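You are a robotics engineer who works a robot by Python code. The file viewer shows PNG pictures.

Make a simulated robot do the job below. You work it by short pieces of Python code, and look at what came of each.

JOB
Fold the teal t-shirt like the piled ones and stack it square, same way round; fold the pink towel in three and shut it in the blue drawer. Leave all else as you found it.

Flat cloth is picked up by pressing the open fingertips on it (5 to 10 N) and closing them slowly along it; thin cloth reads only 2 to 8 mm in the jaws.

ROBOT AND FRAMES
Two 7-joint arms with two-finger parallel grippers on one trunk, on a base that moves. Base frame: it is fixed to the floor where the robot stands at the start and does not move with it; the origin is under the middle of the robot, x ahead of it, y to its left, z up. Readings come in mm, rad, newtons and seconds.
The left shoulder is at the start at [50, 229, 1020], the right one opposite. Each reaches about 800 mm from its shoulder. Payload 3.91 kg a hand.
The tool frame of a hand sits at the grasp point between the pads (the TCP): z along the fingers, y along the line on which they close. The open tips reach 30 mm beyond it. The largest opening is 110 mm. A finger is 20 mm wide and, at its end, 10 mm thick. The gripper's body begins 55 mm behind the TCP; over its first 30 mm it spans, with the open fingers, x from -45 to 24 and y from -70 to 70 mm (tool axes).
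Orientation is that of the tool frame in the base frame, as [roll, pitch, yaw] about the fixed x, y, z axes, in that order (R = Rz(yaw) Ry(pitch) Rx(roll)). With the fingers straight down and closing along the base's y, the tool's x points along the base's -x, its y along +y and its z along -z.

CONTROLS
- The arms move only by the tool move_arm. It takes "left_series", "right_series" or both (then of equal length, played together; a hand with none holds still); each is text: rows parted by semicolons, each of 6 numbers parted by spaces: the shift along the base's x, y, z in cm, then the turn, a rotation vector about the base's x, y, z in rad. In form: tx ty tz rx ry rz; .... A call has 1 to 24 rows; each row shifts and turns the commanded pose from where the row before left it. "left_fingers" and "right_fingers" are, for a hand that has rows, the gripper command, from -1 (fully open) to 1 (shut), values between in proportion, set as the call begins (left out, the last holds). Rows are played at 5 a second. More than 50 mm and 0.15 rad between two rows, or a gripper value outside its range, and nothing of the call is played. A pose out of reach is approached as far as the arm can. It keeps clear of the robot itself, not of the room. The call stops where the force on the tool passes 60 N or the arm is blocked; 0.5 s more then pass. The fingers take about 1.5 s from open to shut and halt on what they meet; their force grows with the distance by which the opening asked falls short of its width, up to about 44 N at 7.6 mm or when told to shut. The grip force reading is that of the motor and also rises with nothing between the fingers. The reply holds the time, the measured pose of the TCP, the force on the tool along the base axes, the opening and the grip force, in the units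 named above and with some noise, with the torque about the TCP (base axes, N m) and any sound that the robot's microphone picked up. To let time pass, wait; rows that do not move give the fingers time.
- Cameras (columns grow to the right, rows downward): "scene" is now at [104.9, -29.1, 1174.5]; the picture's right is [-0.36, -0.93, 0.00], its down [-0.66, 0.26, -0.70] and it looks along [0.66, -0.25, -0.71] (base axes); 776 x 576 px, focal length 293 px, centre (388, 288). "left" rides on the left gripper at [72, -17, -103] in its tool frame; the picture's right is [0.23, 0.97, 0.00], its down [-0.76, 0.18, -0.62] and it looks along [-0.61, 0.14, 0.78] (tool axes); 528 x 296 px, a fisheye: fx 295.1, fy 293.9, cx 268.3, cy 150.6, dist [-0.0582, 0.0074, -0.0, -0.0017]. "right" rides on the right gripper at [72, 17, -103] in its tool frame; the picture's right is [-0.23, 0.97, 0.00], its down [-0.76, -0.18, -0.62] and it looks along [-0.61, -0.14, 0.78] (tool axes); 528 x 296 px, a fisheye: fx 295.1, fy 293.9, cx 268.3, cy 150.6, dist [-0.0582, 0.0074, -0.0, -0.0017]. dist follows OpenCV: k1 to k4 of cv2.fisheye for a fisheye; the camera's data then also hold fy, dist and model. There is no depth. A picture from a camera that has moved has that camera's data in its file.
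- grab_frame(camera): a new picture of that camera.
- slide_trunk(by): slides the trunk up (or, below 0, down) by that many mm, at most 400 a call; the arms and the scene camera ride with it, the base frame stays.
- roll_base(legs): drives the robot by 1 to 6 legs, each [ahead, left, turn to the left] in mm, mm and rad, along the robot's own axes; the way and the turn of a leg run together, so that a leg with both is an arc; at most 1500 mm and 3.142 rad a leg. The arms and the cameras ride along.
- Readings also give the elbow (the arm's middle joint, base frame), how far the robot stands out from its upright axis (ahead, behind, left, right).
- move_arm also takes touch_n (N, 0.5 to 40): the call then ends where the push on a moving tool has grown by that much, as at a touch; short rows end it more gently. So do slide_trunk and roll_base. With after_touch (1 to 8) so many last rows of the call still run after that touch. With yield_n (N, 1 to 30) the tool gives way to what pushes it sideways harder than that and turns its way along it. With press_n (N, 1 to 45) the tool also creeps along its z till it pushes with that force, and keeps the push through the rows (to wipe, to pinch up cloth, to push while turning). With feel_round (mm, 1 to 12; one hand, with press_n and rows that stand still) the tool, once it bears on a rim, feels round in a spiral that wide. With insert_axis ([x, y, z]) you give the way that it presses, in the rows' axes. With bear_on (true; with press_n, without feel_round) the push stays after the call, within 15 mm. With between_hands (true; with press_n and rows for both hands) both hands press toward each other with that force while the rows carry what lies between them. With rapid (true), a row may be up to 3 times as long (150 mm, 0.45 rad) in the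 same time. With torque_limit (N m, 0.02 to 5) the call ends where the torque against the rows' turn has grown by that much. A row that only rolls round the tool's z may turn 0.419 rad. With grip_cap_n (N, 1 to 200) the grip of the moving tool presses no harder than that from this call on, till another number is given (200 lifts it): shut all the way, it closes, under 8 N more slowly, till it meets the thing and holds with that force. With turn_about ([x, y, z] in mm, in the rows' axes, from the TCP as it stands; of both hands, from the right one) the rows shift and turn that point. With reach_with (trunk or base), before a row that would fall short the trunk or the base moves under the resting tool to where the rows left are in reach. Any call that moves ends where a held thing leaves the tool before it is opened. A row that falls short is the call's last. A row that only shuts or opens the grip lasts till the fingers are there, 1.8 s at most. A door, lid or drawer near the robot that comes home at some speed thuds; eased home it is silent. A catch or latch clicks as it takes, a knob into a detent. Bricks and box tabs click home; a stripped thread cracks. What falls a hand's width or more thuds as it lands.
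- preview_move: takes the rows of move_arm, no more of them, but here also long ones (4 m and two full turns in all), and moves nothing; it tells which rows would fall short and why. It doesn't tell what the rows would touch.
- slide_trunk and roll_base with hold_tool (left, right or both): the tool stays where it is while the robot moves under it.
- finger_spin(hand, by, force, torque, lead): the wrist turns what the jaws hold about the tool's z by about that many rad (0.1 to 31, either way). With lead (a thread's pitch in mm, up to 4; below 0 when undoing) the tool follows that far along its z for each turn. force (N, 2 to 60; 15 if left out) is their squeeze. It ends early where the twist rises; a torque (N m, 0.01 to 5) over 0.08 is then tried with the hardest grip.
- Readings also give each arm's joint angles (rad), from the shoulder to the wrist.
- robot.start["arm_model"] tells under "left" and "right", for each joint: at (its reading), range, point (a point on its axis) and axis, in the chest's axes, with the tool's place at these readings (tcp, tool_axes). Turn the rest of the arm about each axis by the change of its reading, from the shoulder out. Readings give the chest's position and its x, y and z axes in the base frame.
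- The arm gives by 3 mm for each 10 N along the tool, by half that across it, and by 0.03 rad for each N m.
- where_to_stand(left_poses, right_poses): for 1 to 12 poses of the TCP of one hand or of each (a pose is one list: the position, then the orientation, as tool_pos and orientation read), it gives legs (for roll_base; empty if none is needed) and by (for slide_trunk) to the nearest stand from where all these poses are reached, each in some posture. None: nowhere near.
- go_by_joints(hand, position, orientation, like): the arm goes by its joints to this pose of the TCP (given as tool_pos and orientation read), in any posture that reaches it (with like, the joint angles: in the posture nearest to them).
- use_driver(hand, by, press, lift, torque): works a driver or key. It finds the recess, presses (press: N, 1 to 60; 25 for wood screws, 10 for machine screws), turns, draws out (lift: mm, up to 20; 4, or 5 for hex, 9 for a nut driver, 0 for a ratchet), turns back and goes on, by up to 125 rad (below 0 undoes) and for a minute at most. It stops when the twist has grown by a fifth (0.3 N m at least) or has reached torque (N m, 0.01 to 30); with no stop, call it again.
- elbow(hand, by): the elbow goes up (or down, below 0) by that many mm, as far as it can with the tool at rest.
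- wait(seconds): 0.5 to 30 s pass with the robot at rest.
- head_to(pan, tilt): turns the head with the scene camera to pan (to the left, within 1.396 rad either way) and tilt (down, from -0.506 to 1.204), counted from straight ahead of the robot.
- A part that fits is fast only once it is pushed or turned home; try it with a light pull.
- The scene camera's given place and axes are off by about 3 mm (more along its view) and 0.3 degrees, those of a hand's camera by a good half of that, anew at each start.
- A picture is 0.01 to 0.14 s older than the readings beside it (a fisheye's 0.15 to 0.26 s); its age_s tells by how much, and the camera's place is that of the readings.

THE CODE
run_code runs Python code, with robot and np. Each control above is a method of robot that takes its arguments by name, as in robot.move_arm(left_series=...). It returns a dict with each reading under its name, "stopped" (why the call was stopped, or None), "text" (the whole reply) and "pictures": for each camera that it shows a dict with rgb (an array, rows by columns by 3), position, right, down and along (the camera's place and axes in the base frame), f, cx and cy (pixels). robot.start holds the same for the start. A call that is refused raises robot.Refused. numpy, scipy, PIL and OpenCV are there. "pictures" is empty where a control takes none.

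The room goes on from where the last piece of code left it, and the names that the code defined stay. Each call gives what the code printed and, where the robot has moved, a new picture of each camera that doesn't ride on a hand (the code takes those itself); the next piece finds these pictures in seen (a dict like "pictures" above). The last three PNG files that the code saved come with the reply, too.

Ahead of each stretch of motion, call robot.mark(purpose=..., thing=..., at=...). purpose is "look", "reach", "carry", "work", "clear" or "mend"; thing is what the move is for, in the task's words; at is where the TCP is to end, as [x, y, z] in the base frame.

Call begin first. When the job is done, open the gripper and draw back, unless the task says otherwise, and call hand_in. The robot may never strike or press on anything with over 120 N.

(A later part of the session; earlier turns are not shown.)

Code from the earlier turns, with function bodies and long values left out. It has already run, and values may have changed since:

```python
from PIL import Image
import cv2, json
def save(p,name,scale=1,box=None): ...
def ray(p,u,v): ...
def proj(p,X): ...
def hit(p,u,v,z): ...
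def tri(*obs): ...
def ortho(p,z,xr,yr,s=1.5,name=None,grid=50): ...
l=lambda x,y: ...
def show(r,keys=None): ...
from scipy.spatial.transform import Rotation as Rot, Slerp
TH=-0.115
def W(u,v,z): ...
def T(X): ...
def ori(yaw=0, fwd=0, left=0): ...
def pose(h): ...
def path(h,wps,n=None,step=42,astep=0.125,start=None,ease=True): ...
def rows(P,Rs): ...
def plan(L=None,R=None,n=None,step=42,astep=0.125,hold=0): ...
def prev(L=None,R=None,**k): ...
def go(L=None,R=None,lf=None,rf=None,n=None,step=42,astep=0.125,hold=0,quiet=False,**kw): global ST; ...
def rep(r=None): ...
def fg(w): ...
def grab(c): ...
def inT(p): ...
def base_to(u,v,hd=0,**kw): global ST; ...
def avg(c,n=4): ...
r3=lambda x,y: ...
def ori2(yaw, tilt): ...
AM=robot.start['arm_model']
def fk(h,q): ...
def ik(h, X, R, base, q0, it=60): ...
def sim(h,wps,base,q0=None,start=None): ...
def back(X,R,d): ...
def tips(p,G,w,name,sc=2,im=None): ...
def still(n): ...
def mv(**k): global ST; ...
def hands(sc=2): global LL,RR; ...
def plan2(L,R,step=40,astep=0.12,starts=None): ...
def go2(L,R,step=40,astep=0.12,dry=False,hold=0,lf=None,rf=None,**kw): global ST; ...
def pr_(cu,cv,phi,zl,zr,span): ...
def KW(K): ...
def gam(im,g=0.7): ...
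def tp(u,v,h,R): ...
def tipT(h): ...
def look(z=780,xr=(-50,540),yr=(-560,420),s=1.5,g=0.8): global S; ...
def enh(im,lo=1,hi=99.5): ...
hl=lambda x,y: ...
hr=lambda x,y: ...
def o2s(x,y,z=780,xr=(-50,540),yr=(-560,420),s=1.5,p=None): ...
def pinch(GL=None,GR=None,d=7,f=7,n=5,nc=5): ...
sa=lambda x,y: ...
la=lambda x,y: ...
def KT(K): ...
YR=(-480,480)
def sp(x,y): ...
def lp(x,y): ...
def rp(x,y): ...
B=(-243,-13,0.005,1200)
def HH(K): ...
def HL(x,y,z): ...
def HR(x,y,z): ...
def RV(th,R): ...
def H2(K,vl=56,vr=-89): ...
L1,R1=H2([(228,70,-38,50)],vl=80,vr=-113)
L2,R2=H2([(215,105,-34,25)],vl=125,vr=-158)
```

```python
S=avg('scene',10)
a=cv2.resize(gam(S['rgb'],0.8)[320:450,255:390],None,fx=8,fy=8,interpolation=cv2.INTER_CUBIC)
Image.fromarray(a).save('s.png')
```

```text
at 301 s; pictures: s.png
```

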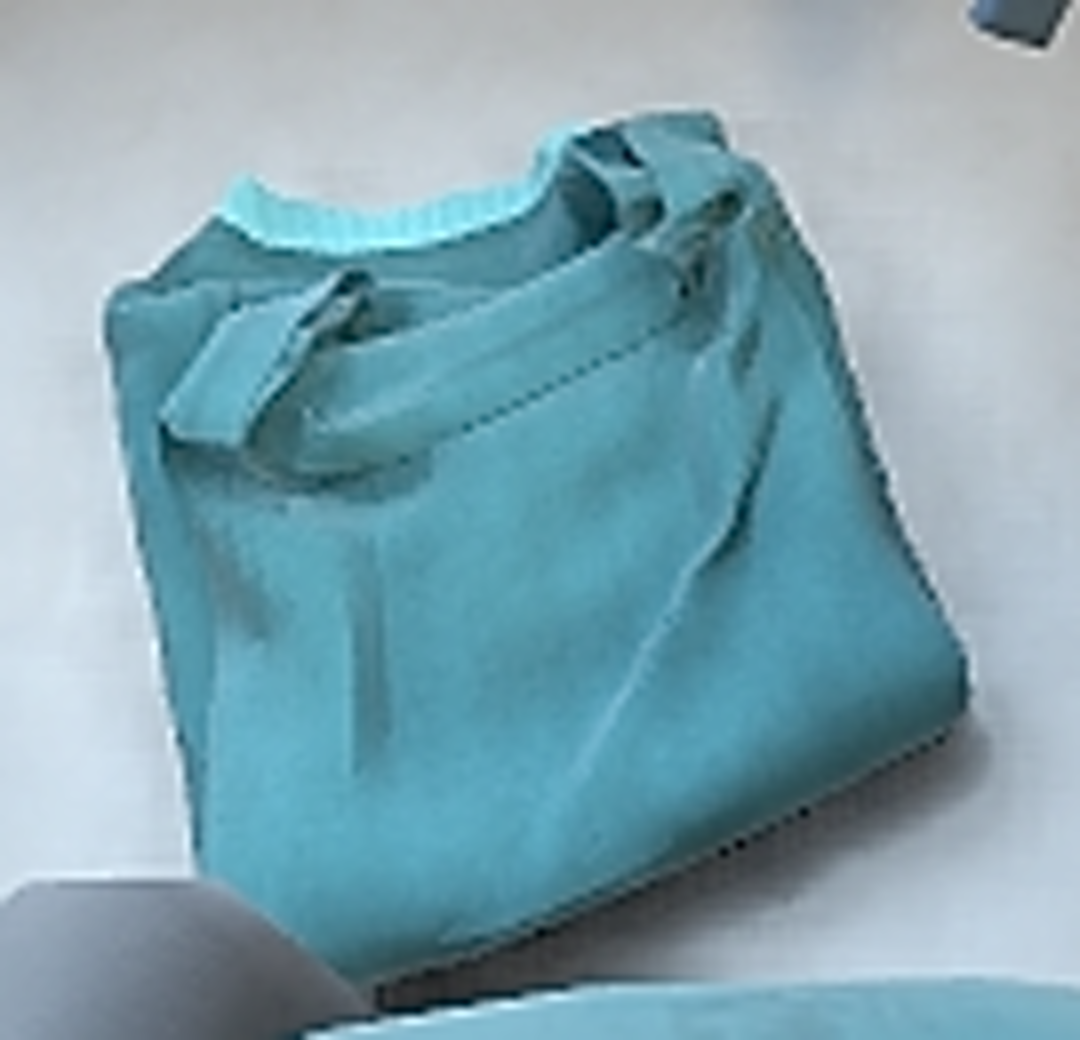

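```python
def S8(x,y,z,x0=255,y0=320,k=8): return T(hit(S,x0+(x+.5)/k-.5,y0+(y+.5)/k-.5,z)).round()
print(T(S['position']))
for n,(x,y) in {'edge L':(310,480),'edge mid':(500,410),'edge R':(680,320),'ridge':(480,305),'cornerL':(170,440),'flapL':(355,275),'flapR':(580,140)}.items(): print(n,S8(x,y,815),S8(x,y,830))
OH=ori2(90,-56); OK_=ori2(-180,0)
Lw=[tp(160,90,95,ori2(90,-48)),tp(112,10,62,OH)]
Rw=[tp(200,-110,115,ori2(-135,-18)),tp(160,-12,85,OK_)]
sim('left',Lw+[tp(112,-2,10,OH)],B); sim('right',Rw+[tp(160,-12,22,OK_),tp(270,-12,22,OK_)],B)
go2(Lw,Rw,dry=True)
```

```text
[-138.10127186  -44.54086563 1356.3       ]
edge L [189.  32. 815.] [180.  30. 830.]
edge mid [191. -16. 815.] [182. -17. 830.]
edge R [200. -65. 815.] [191. -65. 830.]
ridge [223. -17. 815.] [213. -18. 830.]
cornerL [213.  63. 815.] [203.  60. 830.]
flapL [244.  12. 815.] [234.  11. 830.]
flapR [265. -53. 815.] [254. -53. 830.]
left [160. 112. 893.] err (0, 0) q [ 0.5   0.83 -0.77  1.85  1.61 -1.11  2.14] elb [ -78.  437. 1015.] wr [ 160.  253. 1021.]
left [112.  34. 857.] err (0, 0) q [ 0.36  0.71 -0.85  1.9   1.5  -0.91  2.14] elb [-97. 407. 975.] wr [112. 192. 963.]
left [112.  22. 805.] err (0, 0) q [ 0.32  0.63 -0.89  1.75  1.49 -0.86  2.01] elb [-102.  386.  957.] wr [112. 180. 911.]
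right [ 194. -116.  922.] err (0, 0) q [ 1.27  0.74 -1.54  1.98 -1.99  1.22  0.5 ] elb [  40. -436. 1128.] wr [ 152. -158. 1102.]
right [160. -12. 893.] err (0, 0) q [ 1.2   0.27 -1.51  1.68 -1.93  1.57  1.41] elb [  92. -305. 1091.] wr [ 160.  -12. 1083.]
right [160. -12. 830.] err (0, 0) q [ 1.11  0.25 -1.58  1.58 -2.02  1.45  1.36] elb [  81. -299. 1064.] wr [ 160.  -12. 1020.]
right [270. -12. 830.] err (0, 0) q [ 1.17  0.09 -1.52  1.06 -1.92  1.39  1.  ] elb [  95. -249. 1081.] wr [ 270.  -12. 1020.]
rows 15 span 76.0 316.0
every row is in reach
at 301 s; pictures: scene
```

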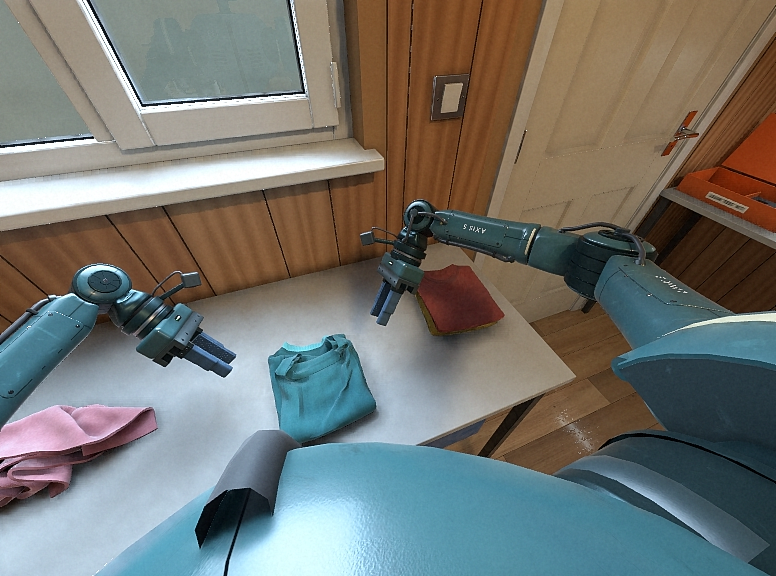

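```python
OH=ori2(90,-58)
robot.mark(purpose='mend',thing='teal t-shirt hem',at=list(W(163,-18,830)))
r=go2([tp(160,95,92,ori2(90,-48)),tp(108,18,55,OH)],[tp(205,-115,115,ori2(-135,-18)),tp(168,-22,92,OK_)],lf=fg(24),rf=fg(76),step=30)
hands(); Image.open('h.png').save('h1.png')
r=go([tp(107,9,18,OH)],None,step=14,quiet=True)
r=go([tp(107,9,6,OH)],None,step=3,touch_n=4)
print(tipT('left'))
hands()
```

```text
rows 15 span 102.0 316.0
t 304.5 stopped: None
  left T [108.6  41.4 850.1] F [-0.1, 0.2, 0.6] w 23.8 g 0.1 elb [-111.  408.  975.] q [ 0.3   0.72 -0.81  1.88  1.57 -0.9   2.04]
  right T [167.5 -21.7 899.4] F [-0.1, -0.4, -0.1] w 76.2 g 0.1 elb [  91. -313. 1097.] q [ 1.21  0.29 -1.5   1.68 -1.92  1.56  1.38]
t 307.0 stopped: stopped in row 4 (left hand): the force on the tool changed by as much as was asked; the commanded pose now lies on the row's line, as far along as the tool got
  left T [107.2  33.9 810.7] F [-0.1, 0.7, 4.0] w 23.8 g 0.0 elb [-115.  392.  960.] q [ 0.27  0.66 -0.83  1.76  1.57 -0.87  1.93]
  right T [167.5 -22.  899.6] F [-0.1, -0.3, -0.1] w 76.2 g 0.0 elb [  91. -313. 1097.] q [ 1.21  0.29 -1.5   1.68 -1.92  1.56  1.38]
[107.20039524   9.24586014  16.47315612]
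at 308 s; pictures: scene, h1.png, h.png
```

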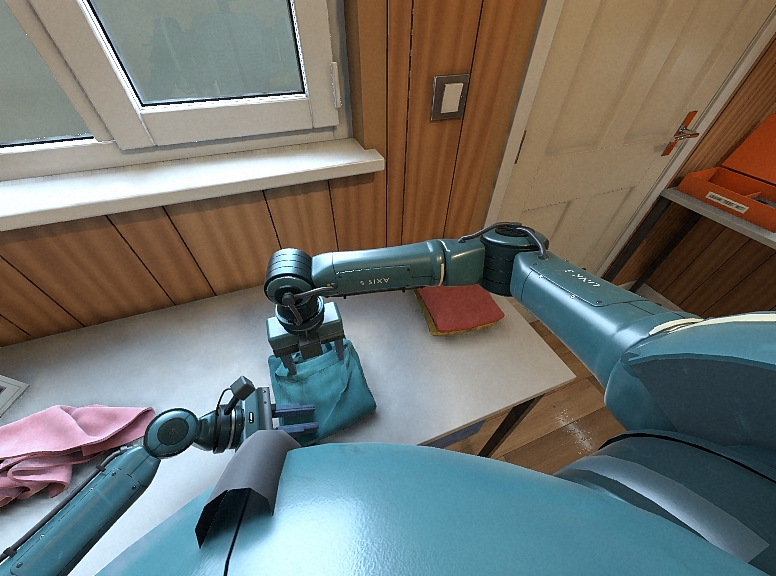

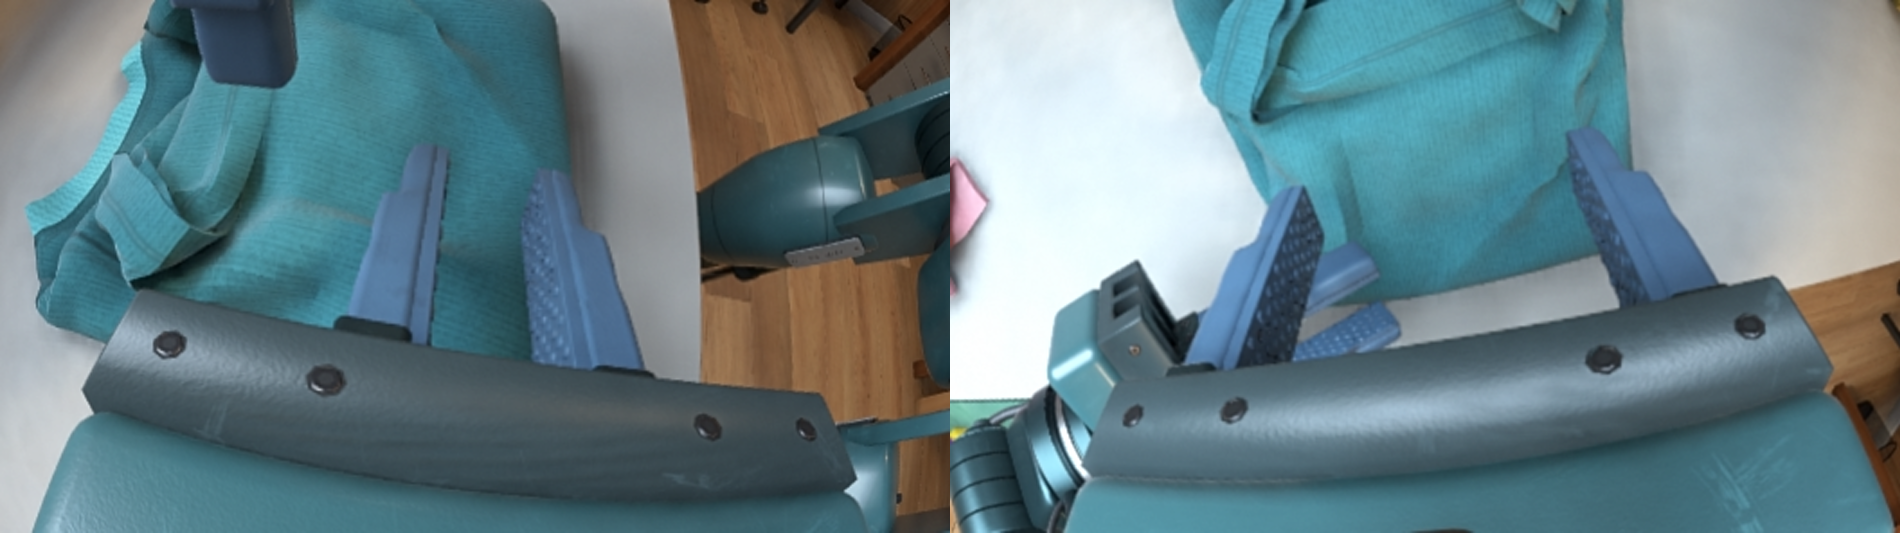

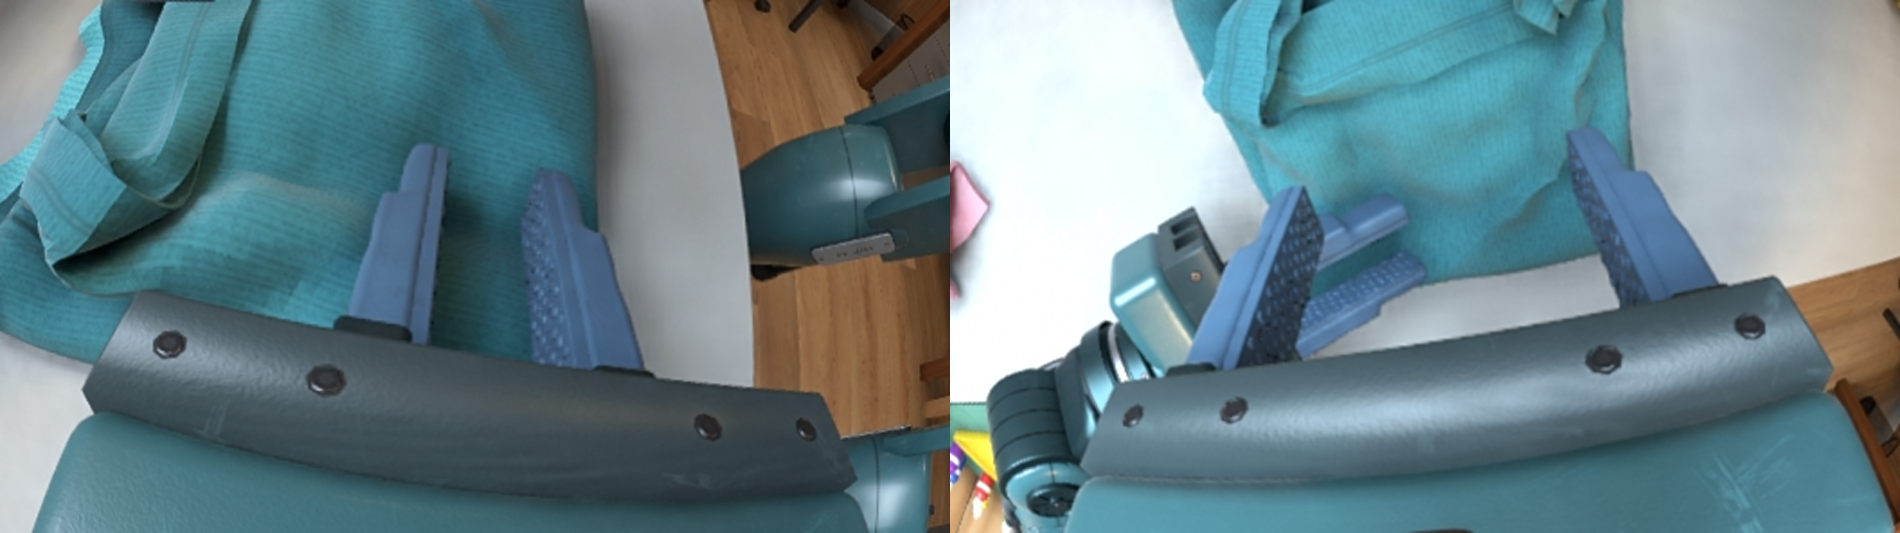

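```python
r=go(None,[tp(163,-17,45,OK_),tp(163,-17,23,OK_),tp(185,-17,21,OK_),tp(225,-17,23,OK_)],step=12,hold=1)
hands()
```

```text
t 310.1 stopped: None
  left T [107.3  33.8 810.7] F [-0.2, 0.9, 3.9] w 23.8 g 0.1 elb [-115.  392.  960.] q [ 0.27  0.66 -0.83  1.76  1.57 -0.87  1.93]
  right T [224.7 -17.6 830.9] F [-0.3, -0.4, -0.3] w 76.2 g 0.1 elb [  89. -282. 1075.] q [ 1.14  0.18 -1.54  1.31 -1.96  1.41  1.15]
at 310 s; pictures: scene, h.png
```

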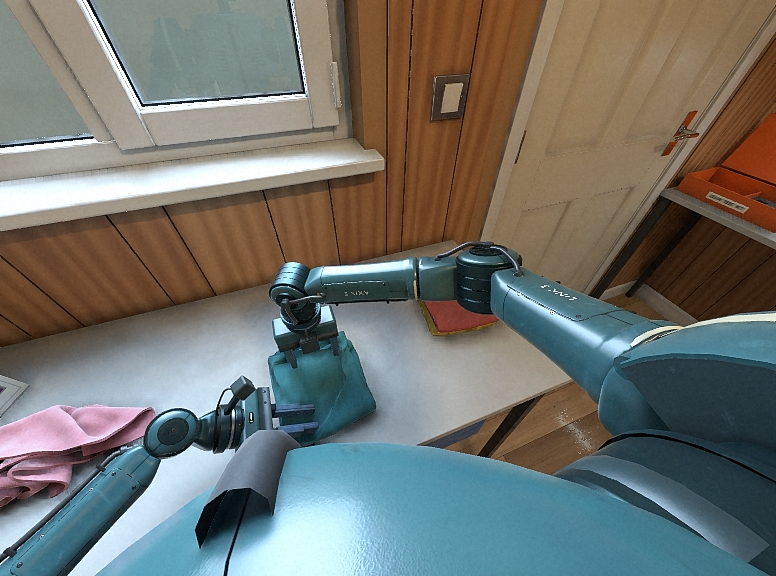

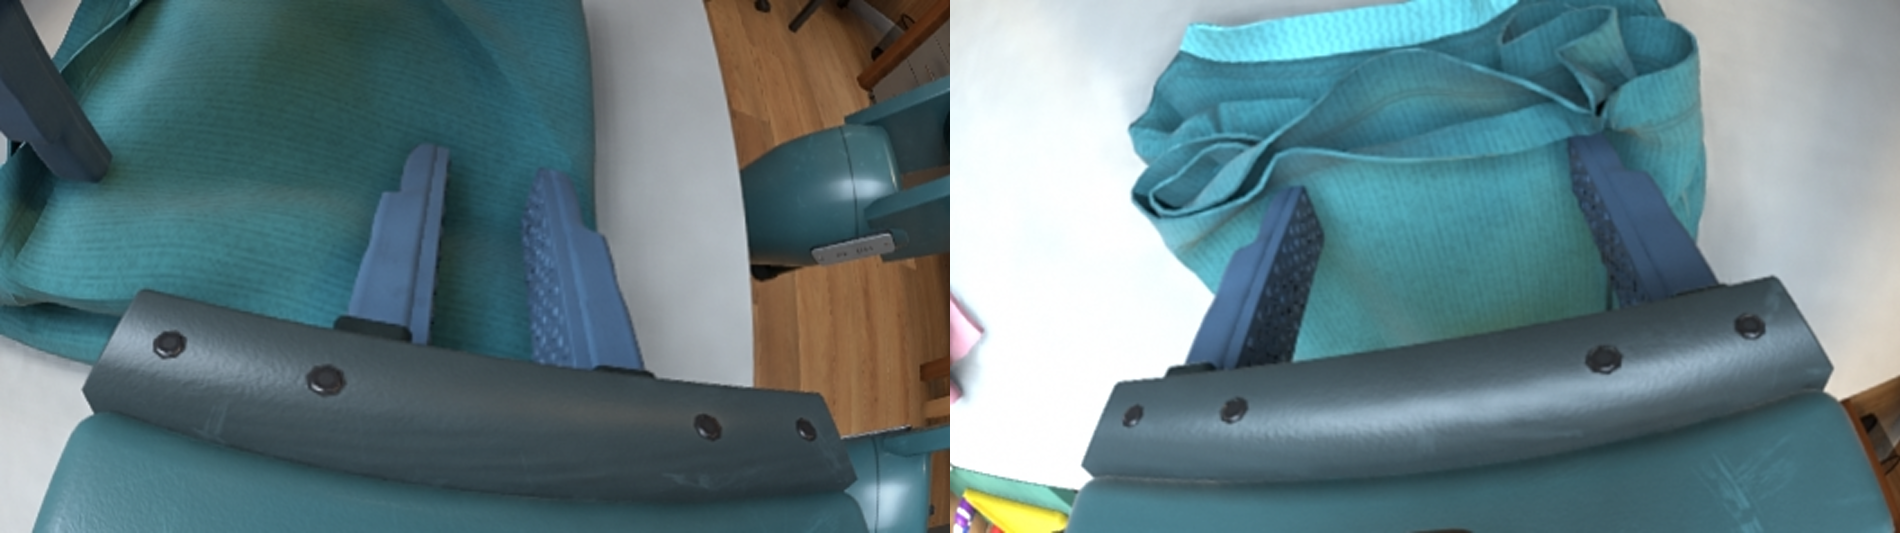

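```python
r=go(None,[tp(245,-17,19,OK_),tp(262,-17,13,OK_)],step=10,hold=1)
hands(); Image.open('h.png').save('h1.png')
r=go(None,[tp(264,-17,40,OK_),tp(235,-35,85,ori2(-168,0))],step=25)
hands()
```

```text
t 311.8 stopped: None
  left T [107.3  33.8 810.7] F [-0.1, 0.7, 3.9] w 23.8 g 0.1 elb [-115.  392.  960.] q [ 0.27  0.66 -0.83  1.76  1.57 -0.87  1.93]
  right T [261.9 -16.6 821. ] F [-0.3, -0.3, 0.4] w 76.2 g 0.0 elb [  92. -254. 1077.] q [ 1.15  0.1  -1.53  1.08 -1.94  1.38  1.01]
t 313.2 stopped: None
  left T [107.3  33.9 810.7] F [-0.2, 0.8, 4.0] w 23.8 g 0.2 elb [-115.  392.  960.] q [ 0.27  0.66 -0.83  1.76  1.57 -0.87  1.93]
  right T [235.9 -35.7 893.2] F [0.0, -0.3, 0.0] w 76.2 g 0.0 elb [  98. -302. 1108.] q [ 1.25  0.25 -1.51  1.41 -1.88  1.51  0.95]
at 313 s; pictures: scene, h1.png, h.png
```

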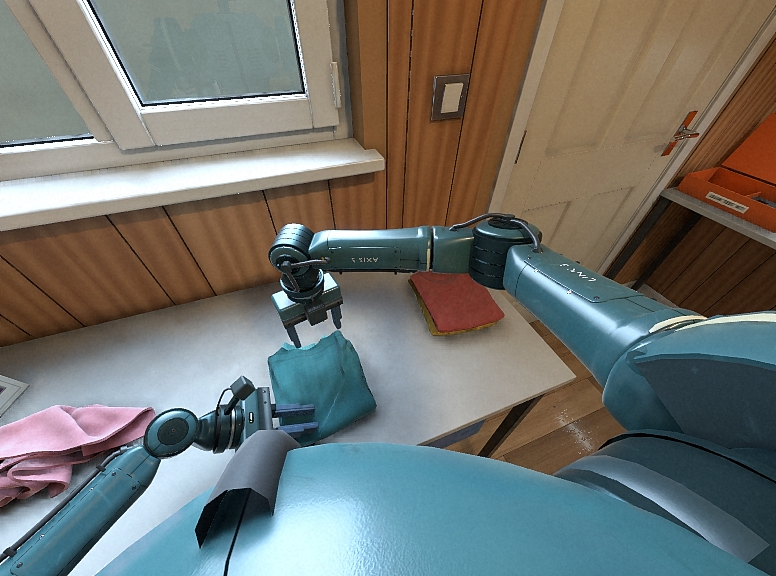

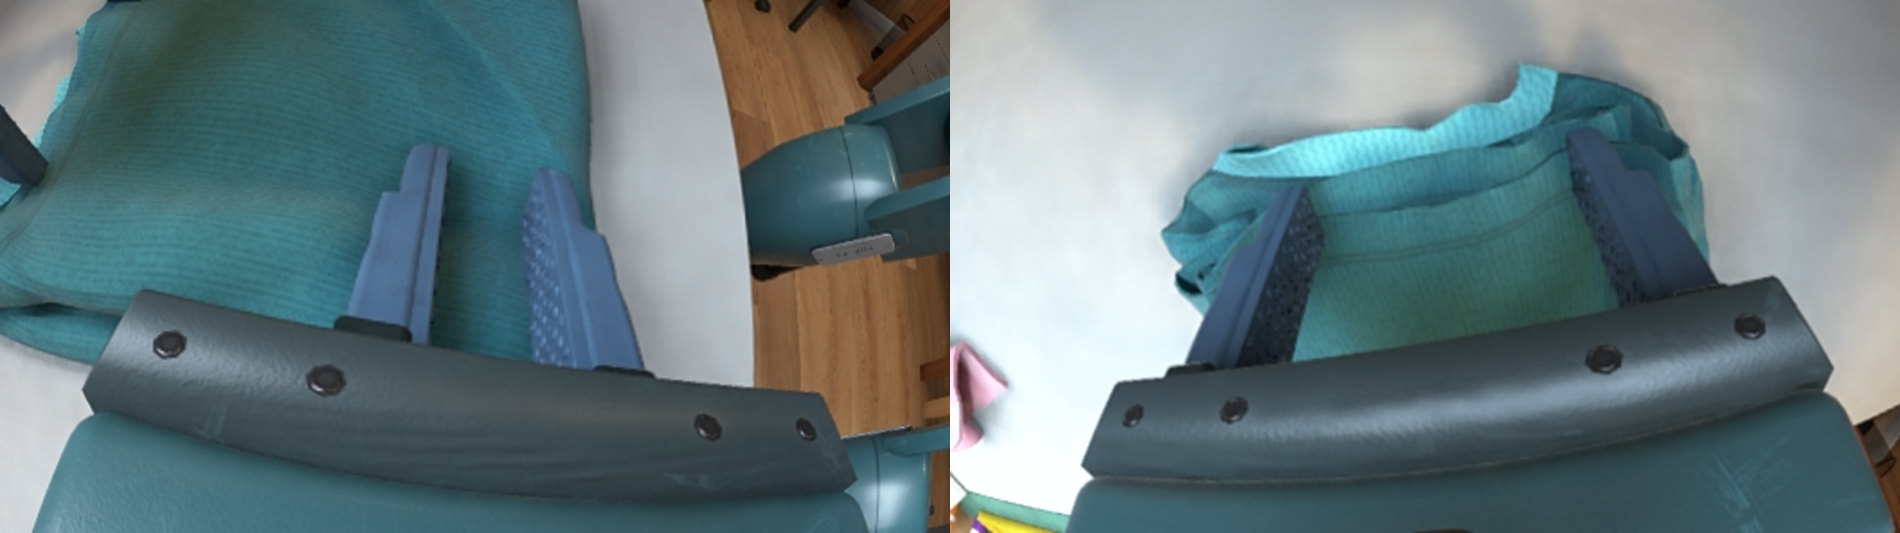

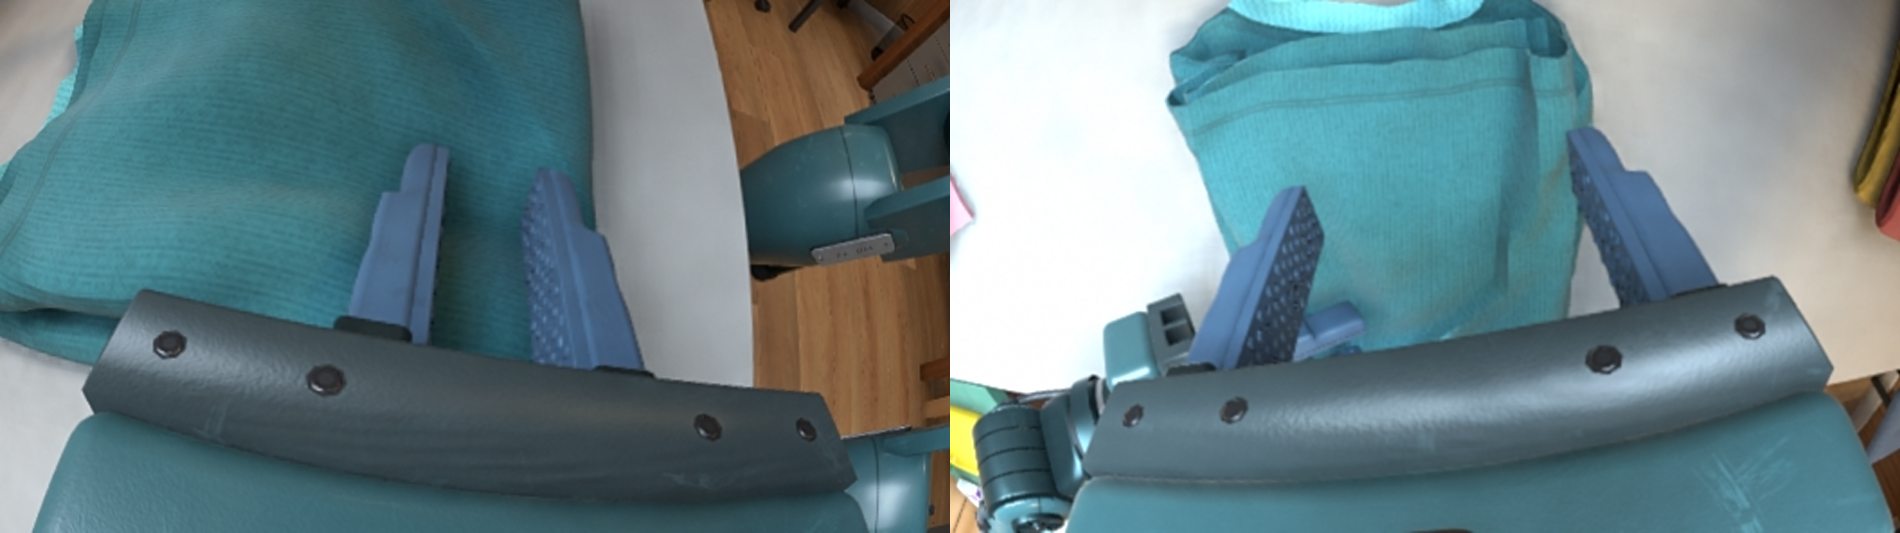

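```python
B2=(-450,20,0,1200)
OC=ori(-90,72,0)
st=(pose('right')[0]+W(-207,33,0)-W(0,0,0),pose('right')[1])
q=sim('right',[tp(-20,-60,90,ori(-130,30,0)),tp(-70,-16,30,OC),tp(-4,-16,5,OC),tp(40,-16,100,ori(-90,40,0)),tp(90,-16,200,ori(-90,10,0)),tp(100,-30,260,ori(-90,0,0)),tp(100,-100,270,ori(-180,0,0)),tp(100,-170,270,ori(-270,0,0))],B2,start=st)
for bv in (-120,-200,-280):
    B3=(-245,bv,0,1200); print(bv)
    st=tp(305,bv-190,270,ori(-270,0,0))
    sim('right',[tp(370,-388,245,ori(-274,10,0)),tp(330,-390,190,ori(-274,25,0)),tp(260,-393,120,ori(-274,45,0)),tp(205,-395,55,ori(-274,60,0))],B3,q0=q,start=st)
```

```text
right [-34. -60. 894.] err (0, 0) q [ 1.32  0.54 -1.81  2.1  -2.48  1.42  0.84] elb [-135. -353. 1126.] wr [-130.  -60. 1059.]
right [-98. -16. 818.] err (26.8, 0.11) q [ 1.31 -0.21 -2.53  1.88 -2.82  1.92  1.13] elb [-114. -132. 1107.] wr [-277.   18.  904.]
right [-32. -16. 793.] err (28.0, 0.14) q [ 1.33 -0.18 -2.53  1.68 -2.82  1.69  1.09] elb [-110. -144. 1111.] wr [-211.   25.  883.]
right [ 21. -16. 901.] err (15.5, 0.08) q [ 1.82  0.1  -2.37  1.9  -2.38  1.05  0.65] elb [ -96. -225. 1263.] wr [-101.  -16. 1047.]
right [  85.  -16. 1008.] err (0.2, 0.0) q [ 1.96  0.17 -2.16  1.41 -1.24  1.07 -0.48] elb [-110. -244. 1306.] wr [  52.  -16. 1195.]
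right [ 100.  -30. 1068.] err (0.1, 0.0) q [ 1.96  0.15 -2.07  1.15 -1.03  1.37 -0.73] elb [-111. -239. 1309.] wr [ 100.  -30. 1258.]
right [ 100. -100. 1078.] err (0, 0) q [ 2.12  0.25 -2.32  1.26 -0.85  1.26  0.68] elb [-134. -271. 1348.] wr [ 100. -100. 1268.]
right [ 100. -170. 1078.] err (0.1, 0.0) q [ 2.22  0.33 -2.52  1.32 -0.74  1.19  2.09] elb [-153. -298. 1367.] wr [ 100. -170. 1268.]
-120
right [ 365. -388. 1053.] err (0, 0) q [ 2.11  0.44 -2.52  1.18 -0.88  1.05  2.02] elb [  58. -472. 1332.] wr [ 332. -388. 1240.]
right [ 318. -390.  995.] err (0.1, 0.0) q [ 2.14  0.68 -2.52  1.69 -1.55  0.7   2.58] elb [  23. -535. 1321.] wr [ 237. -390. 1167.]
right [ 239. -393.  920.] err (0.2, 0.0) q [ 1.06  1.16 -1.5   2.11 -2.74  1.    2.95] elb [ -70. -625. 1131.] wr [ 105. -393. 1054.]
right [ 180. -395.  848.] err (25.5, 0.09) q [-0.23 -0.36  0.4   2.11 -2.76  0.86  0.93] elb [-245. -248.  910.] wr [  15. -395.  943.]
-200
right [ 365. -388. 1053.] err (0, 0) q [ 2.11  0.28 -2.52  1.17 -0.82  1.03  2.14] elb [  73. -502. 1340.] wr [ 332. -388. 1240.]
right [ 318. -390.  995.] err (0.2, 0.0) q [ 2.14  0.45 -2.52  1.69 -1.53  0.67  2.79] elb [  53. -554. 1339.] wr [ 237. -390. 1167.]
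right [ 239. -393.  920.] err (0.5, 0.0) q [ 0.93  0.91 -1.35  2.11 -2.81  1.25  2.96] elb [ -28. -662. 1080.] wr [ 105. -393. 1054.]
right [ 180. -395.  848.] err (13.9, 0.46) q [ 0.55  0.98 -1.16  2.17 -2.82  1.1   2.96] elb [ -90. -676. 1043.] wr [  56. -416. 1000.]
-280
right [ 365. -388. 1053.] err (0, 0) q [ 2.08  0.1  -2.49  1.09 -0.76  1.04  2.24] elb [  84. -527. 1336.] wr [ 332. -388. 1240.]
right [ 318. -390.  995.] err (0.2, 0.0) q [ 2.14  0.21 -2.51  1.62 -1.43  0.66  2.92] elb [  72. -562. 1350.] wr [ 237. -390. 1167.]
right [ 239. -393.  920.] err (1.6, 0.04) q [ 0.93  0.65 -1.34  2.04 -2.82  1.44  2.96] elb [  15. -680. 1048.] wr [ 109. -395. 1058.]
right [ 180. -395.  848.] err (18.9, 0.49) q [ 0.76  0.73 -1.4   2.11 -2.82  1.31  2.96] elb [ -25. -702. 1026.] wr [  59. -415. 1002.]
at 313 s; pictures: none, as the robot has not moved
```

```python
import time
def track(h,poses,q):
    # poses: list of (X,R,base); returns worst error, min margin, joint list
    lo,hi=np.array(AM[h]['range']).T; Q=[]; we=0
    for X,R,b in poses:
        q,e,ea,el,wr=ik(h,X,R,b,q,it=25); we=max(we,e+ea*300); Q.append(np.r_[q,el])
        if we>8: break
    Q=np.array(Q); return we,np.minimum(Q[:,:7]-lo,hi-Q[:,:7]).min(),Q
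def dense(K,n=4):
    out=[]
    for a,b in zip(K[:-1],K[1:]):
        for t in np.linspace(0,1,n,endpoint=False):
            k=np.array(a)*(1-t)+np.array(b)*t; out.append(k)
    out.append(np.array(K[-1],float))
    return [(*tp(k[0],k[1],k[2],ori(k[3],k[4],0)),(k[5],k[6],0,1200)) for k in out]
rng=np.random.default_rng(0); t0=time.time(); res={}
for y0,y1 in ((-90,-270),(-90,90),(90,-90),(90,270)):
    bu,bv=-450,120; cu,cv=-270,-160
    K=[(-60,-16,25,y0,72,bu,bv),(-4,-16,5,y0,72,bu,bv),(40,-16,100,y0,40,bu,bv),(70,-16,200,y0,20,bu,bv),(70,-30,250,y0,10,bu,bv),(150,-150,270,(y0+y1)/2,10,-380,20),(300,-330,270,y1,15,cu,cv),(370,-388,245,y1-4,20,cu,cv),(330,-390,190,y1-4,30,cu,cv),(260,-393,120,y1-4,45,cu,cv),(205,-395,55,y1-4,58,cu,cv)]
    P=dense(K,3)
    for q5,q6 in ((0,0.4),(0,-.4),(1.5,.4),(1.5,-.4),(-1.5,.4),(-1.5,-.4)):
        q,e,ea,_,_=ik('right',*P[0],[0.2,0.3,-0.3,1.8,q5,q6,0])
        if e+ea*300>5: continue
        we,m,Q=track('right',P,q); res[(y0,y1,q5,q6)]=Q
        print(y0,y1,q.round(1),'err',round(we,1),'n',len(Q),len(P),'margin',round(m,2),Q[-1,:7].round(1))
print(time.time()-t0)
```

```text
-90 -270 [-0.6 -0.  -0.3  2.   2.1  0.3 -0.6] err 41.9 n 10 31 margin 0.04 [ 0.6 -0.4  0.   1.8  2.7  2.  -1.7]
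-90 -270 [-0.6 -0.2 -0.2  2.  -0.8 -0.2  2.2] err 41.9 n 10 31 margin 0.04 [ 0.6 -0.4  0.   1.8 -0.4 -2.   1.5]
-90 -270 [-0.5  0.1 -0.4  2.   2.   0.4 -0.4] err 41.9 n 10 31 margin 0.04 [ 0.6 -0.4  0.   1.8  2.7  2.  -1.7]
-90 -270 [-0.6 -0.3 -0.1  2.   0.2 -0.1  1.1] err 41.9 n 10 31 margin 0.04 [ 0.6 -0.4  0.   1.8 -0.4 -2.   1.5]
-90 -270 [-0.6 -0.4 -0.1  2.  -2.8  0.1 -2.3] err 63.3 n 5 31 margin 0.04 [-0.4 -0.4  0.1  2.  -2.8  0.5 -2.2]
-90 -270 [-0.6 -0.4 -0.1  2.  -2.8  0.1 -2.2] err 63.3 n 5 31 margin 0.04 [-0.4 -0.4  0.1  2.  -2.8  0.5 -2.2]
-90 90 [-0.6 -0.  -0.3  2.   2.1  0.3 -0.6] err 41.9 n 10 31 margin 0.04 [ 0.6 -0.4  0.   1.8  2.7  2.  -1.7]
-90 90 [-0.6 -0.2 -0.2  2.  -0.8 -0.2  2.2] err 41.9 n 10 31 margin 0.04 [ 0.6 -0.4  0.   1.8 -0.4 -2.   1.5]
-90 90 [-0.5  0.1 -0.4  2.   2.   0.4 -0.4] err 41.9 n 10 31 margin 0.04 [ 0.6 -0.4  0.   1.8  2.7  2.  -1.7]
-90 90 [-0.6 -0.3 -0.1  2.   0.2 -0.1  1.1] err 41.9 n 10 31 margin 0.04 [ 0.6 -0.4  0.   1.8 -0.4 -2.   1.5]
-90 90 [-0.6 -0.4 -0.1  2.  -2.8  0.1 -2.3] err 63.3 n 5 31 margin 0.04 [-0.4 -0.4  0.1  2.  -2.8  0.5 -2.2]
-90 90 [-0.6 -0.4 -0.1  2.  -2.8  0.1 -2.2] err 63.3 n 5 31 margin 0.04 [-0.4 -0.4  0.1  2.  -2.8  0.5 -2.2]
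90 -90 [-0.6 -0.1 -0.3  2.  -1.  -0.3 -0.7] err 41.9 n 10 31 margin 0.04 [ 0.6 -0.4  0.   1.8 -0.4 -2.  -1.7]
90 -90 [-0.5  0.2 -0.4  2.  -1.2 -0.5 -0.4] err 0.5 n 31 31 margin 0.04 [ 0.1  0.8 -0.8  2.1 -0.3 -0.9  2.9]
90 -90 [-0.6 -0.3 -0.1  2.  -0.2 -0.1 -1.7] err 41.9 n 10 31 margin 0.04 [ 0.6 -0.4  0.   1.8 -0.4 -2.  -1.7]
90 -90 [-0.5  0.1 -0.4  2.  -1.2 -0.5 -0.4] err 0.5 n 31 31 margin 0.04 [ 0.1  0.8 -0.8  2.1 -0.3 -0.9  2.9]
90 -90 [-0.5  0.1 -0.4  2.  -1.2 -0.5 -0.4] err 0.4 n 31 31 margin 0.04 [ 0.1  0.9 -0.8  2.1 -0.3 -0.9  2.9]
90 -90 [-0.5  0.2 -0.5  2.  -1.2 -0.5 -0.3] err 0.4 n 31 31 margin 0.04 [ 0.1  0.9 -0.8  2.1 -0.3 -0.9  2.9]
90 270 [-0.6 -0.1 -0.3  2.  -1.  -0.3 -0.7] err 41.9 n 10 31 margin 0.04 [ 0.6 -0.4  0.   1.8 -0.4 -2.  -1.7]
90 270 [-0.5  0.2 -0.4  2.  -1.2 -0.5 -0.4] err 131.2 n 18 31 margin 0.04 [ 2.   0.7 -2.   1.6  1.6 -1.3 -3. ]
90 270 [-0.6 -0.3 -0.1  2.  -0.2 -0.1 -1.7] err 41.9 n 10 31 margin 0.04 [ 0.6 -0.4  0.   1.8 -0.4 -2.  -1.7]
90 270 [-0.5  0.1 -0.4  2.  -1.2 -0.5 -0.4] err 130.2 n 18 31 margin 0.04 [ 1.8  0.7 -1.7  1.6  1.5 -1.5 -3. ]
90 270 [-0.5  0.1 -0.4  2.  -1.2 -0.5 -0.4] err 120.7 n 18 31 margin 0.04 [ 1.9  0.7 -1.8  1.6  1.5 -1.4 -3. ]
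90 270 [-0.5  0.2 -0.5  2.  -1.2 -0.5 -0.3] err 136.6 n 18 31 margin 0.04 [ 2.   0.7 -2.   1.6  1.7 -1.3 -3. ]
0.4861490726470947
at 313 s; pictures: none, as the robot has not moved
```

```python
from scipy.optimize import least_squares
def ikq3(h,X,R,base,q3,q0):
    Rb=Rot.from_euler('z',TH+base[2]); o=W(base[0],base[1],base[3]); Xc=Rb.inv().apply(X-o); Rc=(Rb.inv()*R).as_matrix()
    def f(x):
        q=np.r_[x[:2],q3,x[2:]]; p,Rm,_,_=fk(h,q); return np.r_[(Xc-p)/300,Rot.from_matrix(Rc@Rm.T).as_rotvec()]
    s=least_squares(f,np.r_[q0[:2],q0[3:]],method='lm',max_nfev=300); q=np.r_[s.x[:2],q3,s.x[2:]]
    if q[5]>0: q[4]+=np.pi; q[5]*=-1; q[6]+=np.pi
    q=(q+np.pi)%(2*np.pi)-np.pi
    return q,np.linalg.norm(s.fun)
for name,k in {'clamp':(-4,-16,5,-90,72,-450,80),'mid':(40,-16,100,-90,45,-450,80),'up':(90,-16,240,-90,20,-450,80),'over':(370,-388,245,86,20,-270,-160),'lay':(205,-395,55,86,58,-270,-160)}.items():
    print(name)
    for q3 in (-0.2,-0.5,-0.8,-1.1):
        q,e=ikq3('right',*tp(k[0],k[1],k[2],ori(k[3],k[4],0)),(k[5],k[6],0,1200),q3,np.array([0.3,0.3,q3,1.7,0,-0.8,0]))
        print('  ',q.round(2),round(e,3))
```

```text
clamp
   [-0.41 -0.27 -0.2   1.77 -1.04 -0.2   2.32] 0.0
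   [-0.29  0.07 -0.5   1.77 -1.18 -0.54  2.77] 0.0
   [-0.1   0.32 -0.8   1.77 -1.09 -0.83  2.99] 0.0
   [ 0.12  0.46 -1.1   1.77 -0.98 -1.06 -3.13] 0.0
mid
   [-0.04 -0.42 -0.2   2.03 -0.45 -1.24  1.55] 0.0
   [ 0.13  0.05 -0.5   2.03 -0.26 -1.43  2.04] 0.0
   [ 0.36  0.35 -0.8   2.03 -0.07 -1.49  2.43] 0.0
   [ 0.62  0.52 -1.1   2.03  0.08 -1.49  2.73] 0.0
up
   [ 0.77 -0.24 -0.2   1.68 -0.16 -2.15  1.77] 0.0
   [ 0.89  0.07 -0.5   1.68  0.35 -2.11  2.17] 0.0
   [ 1.06  0.3  -0.8   1.68  0.74 -1.96  2.45] 0.0
   [ 1.27  0.44 -1.1   1.68  1.   -1.77  2.62] 0.0
over
   [ 1.02  0.14 -0.2   1.26  0.25 -1.9  -1.35] 0.0
   [ 1.09  0.33 -0.5   1.26  0.58 -1.82 -1.15] 0.0
   [ 1.21  0.47 -0.8   1.26  0.86 -1.7  -1.01] 0.0
   [ 1.36  0.56 -1.1   1.26  1.09 -1.56 -0.91] 0.0
lay
   [-0.22  0.34 -0.2   2.07 -0.11 -0.83 -1.05] 0.0
   [-0.07  0.68 -0.5   2.07 -0.22 -0.89 -0.56] 0.0
   [ 0.13  0.87 -0.8   2.07 -0.26 -0.95 -0.25] 0.0
   [ 0.37  0.98 -1.1   2.07 -0.28 -1.   -0.04] 0.0
at 313 s; pictures: none, as the robot has not moved
```

```python
robot.mark(purpose='work',thing='teal t-shirt',at=list(W(2,34,811)))
look(790,(-30,540),YR); Image.open('o.png').crop((450,300,1050,855)).save('o1.png')
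pL=pose('left'); 
r=go2([(pL[0]+W(-35,0,-0.3)-W(0,0,0),pL[1])],[tp(190,-150,115,ori2(-140,-20))],step=16,hold=1)
hands(); look(790,(-30,540),YR); Image.open('o.png').crop((450,300,1050,855)).save('o.png')
```

```text
rows 10 span 168.0 246.0
t 315.4 stopped: None
  left T [ 72.4  34.2 810.8] F [0.8, -0.3, 3.4] w 23.8 g 0.0 elb [-136.  405.  964.] q [ 0.18  0.71 -0.84  1.87  1.52 -0.82  1.96]
  right T [ 182.2 -156.1  921.3] F [0.9, 0.7, -0.1] w 76.2 g 0.0 elb [   8. -470. 1128.] q [ 1.21  0.88 -1.51  2.08 -2.05  1.2   0.55]
at 315 s; pictures: scene, o1.png, h.png, o.png
```

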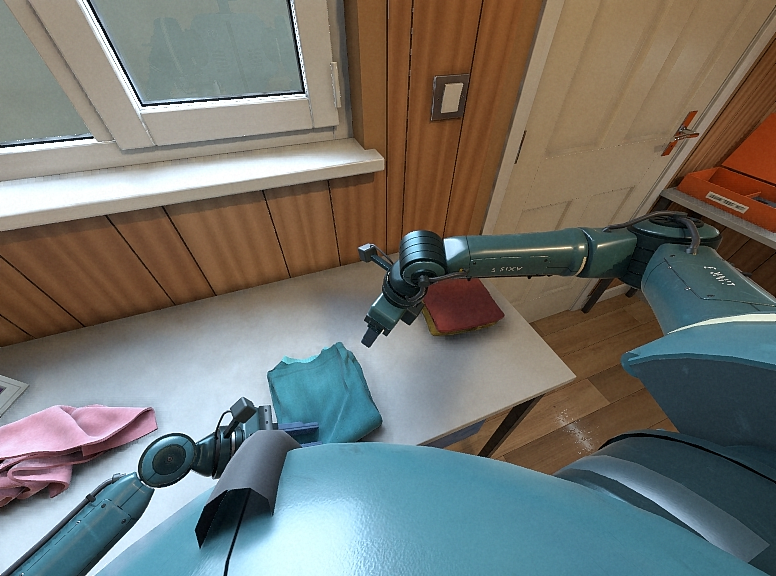

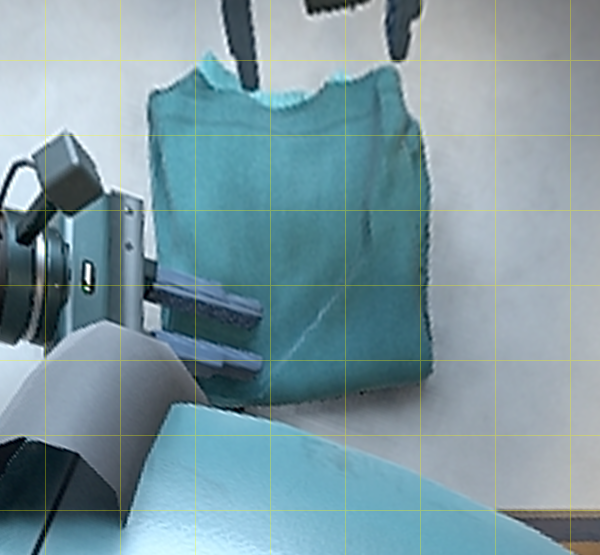

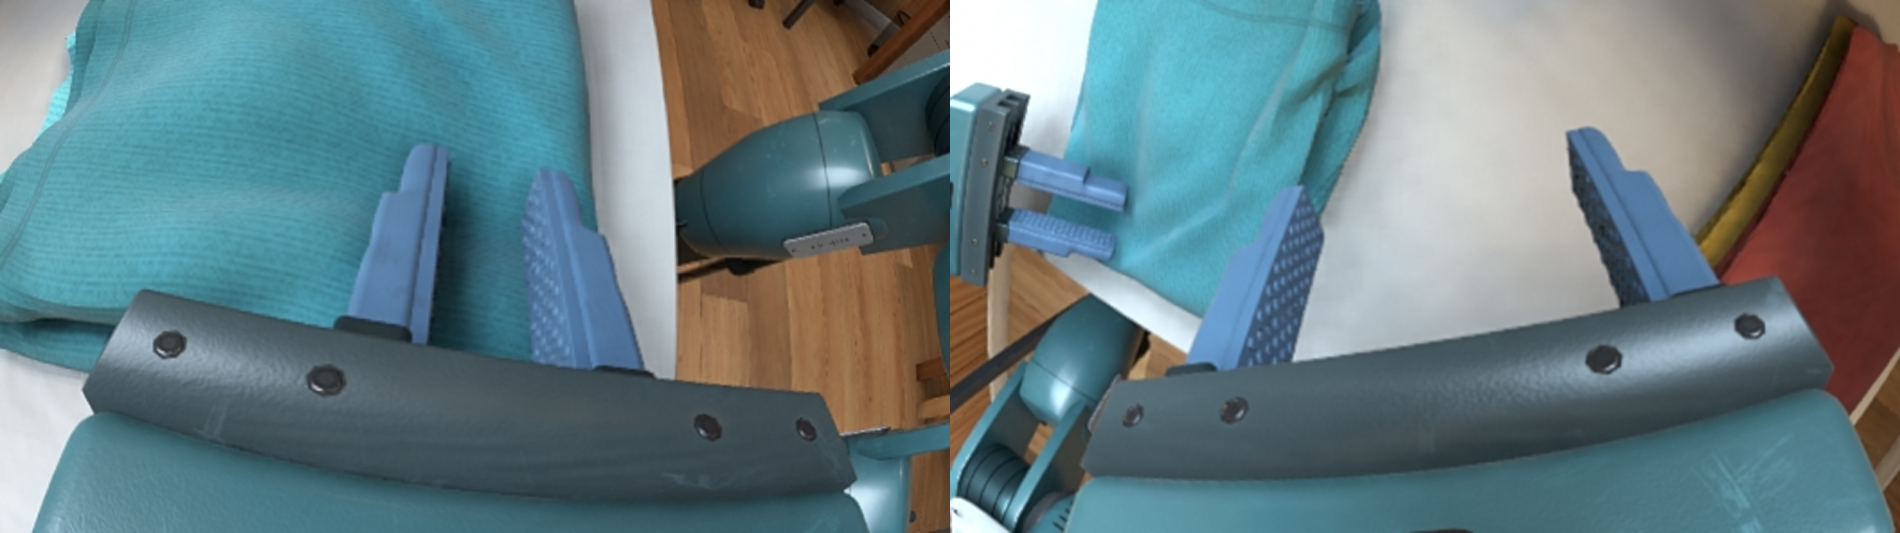

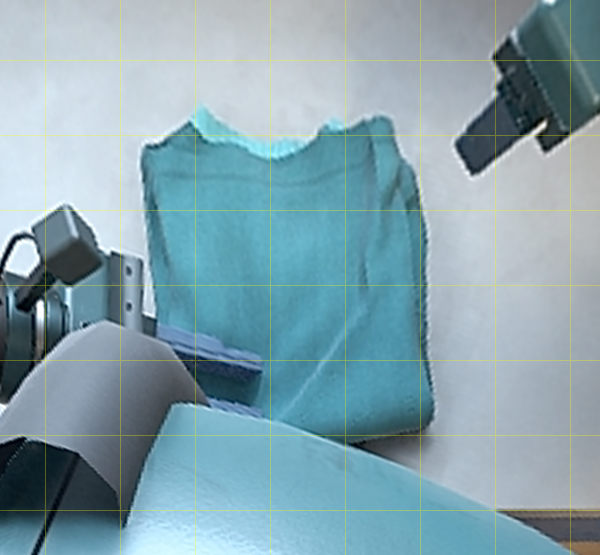

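```python
t_=tipT('left')
r=go([tp(t_[0]-72,t_[1],t_[2]-0.6,ori2(84,-58))],None,step=14,hold=1)
hands(); Image.open('h.png').save('h1.png')
robot.mark(purpose='clear',thing='teal t-shirt',at=list(W(40,200,900)))
r=go([tp(t_[0]-72,t_[1]+6,55,ori2(84,-56)),tp(30,110,100,ori2(70,-45)),tp(70,200,125,ori2(50,-35))],None,step=35)
hands()
```

```text
t 316.8 stopped: None
  left T [  2.9  34.2 810.2] F [0.6, 0.2, 3.7] w 23.8 g 0.5 elb [-165.  424.  975.] q [ 0.08  0.8  -0.88  2.01  1.47 -0.79  1.93]
  right T [ 182.3 -156.   921.4] F [1.0, 0.7, 0.1] w 76.2 g 0.0 elb [   9. -469. 1128.] q [ 1.21  0.88 -1.51  2.08 -2.05  1.2   0.55]
t 319.7 stopped: None
  left T [ 80. 212. 926.] F [0.0, 0.3, 0.3] w 23.8 g 0.1 elb [ -90.  475. 1070.] q [ 0.58  1.04 -0.76  1.96  1.74 -1.63  1.62]
  right T [ 182.3 -156.   921.3] F [0.9, 0.7, 0.0] w 76.2 g 0.0 elb [   9. -469. 1128.] q [ 1.21  0.88 -1.51  2.08 -2.05  1.2   0.55]
at 320 s; pictures: scene, h1.png, h.png
```

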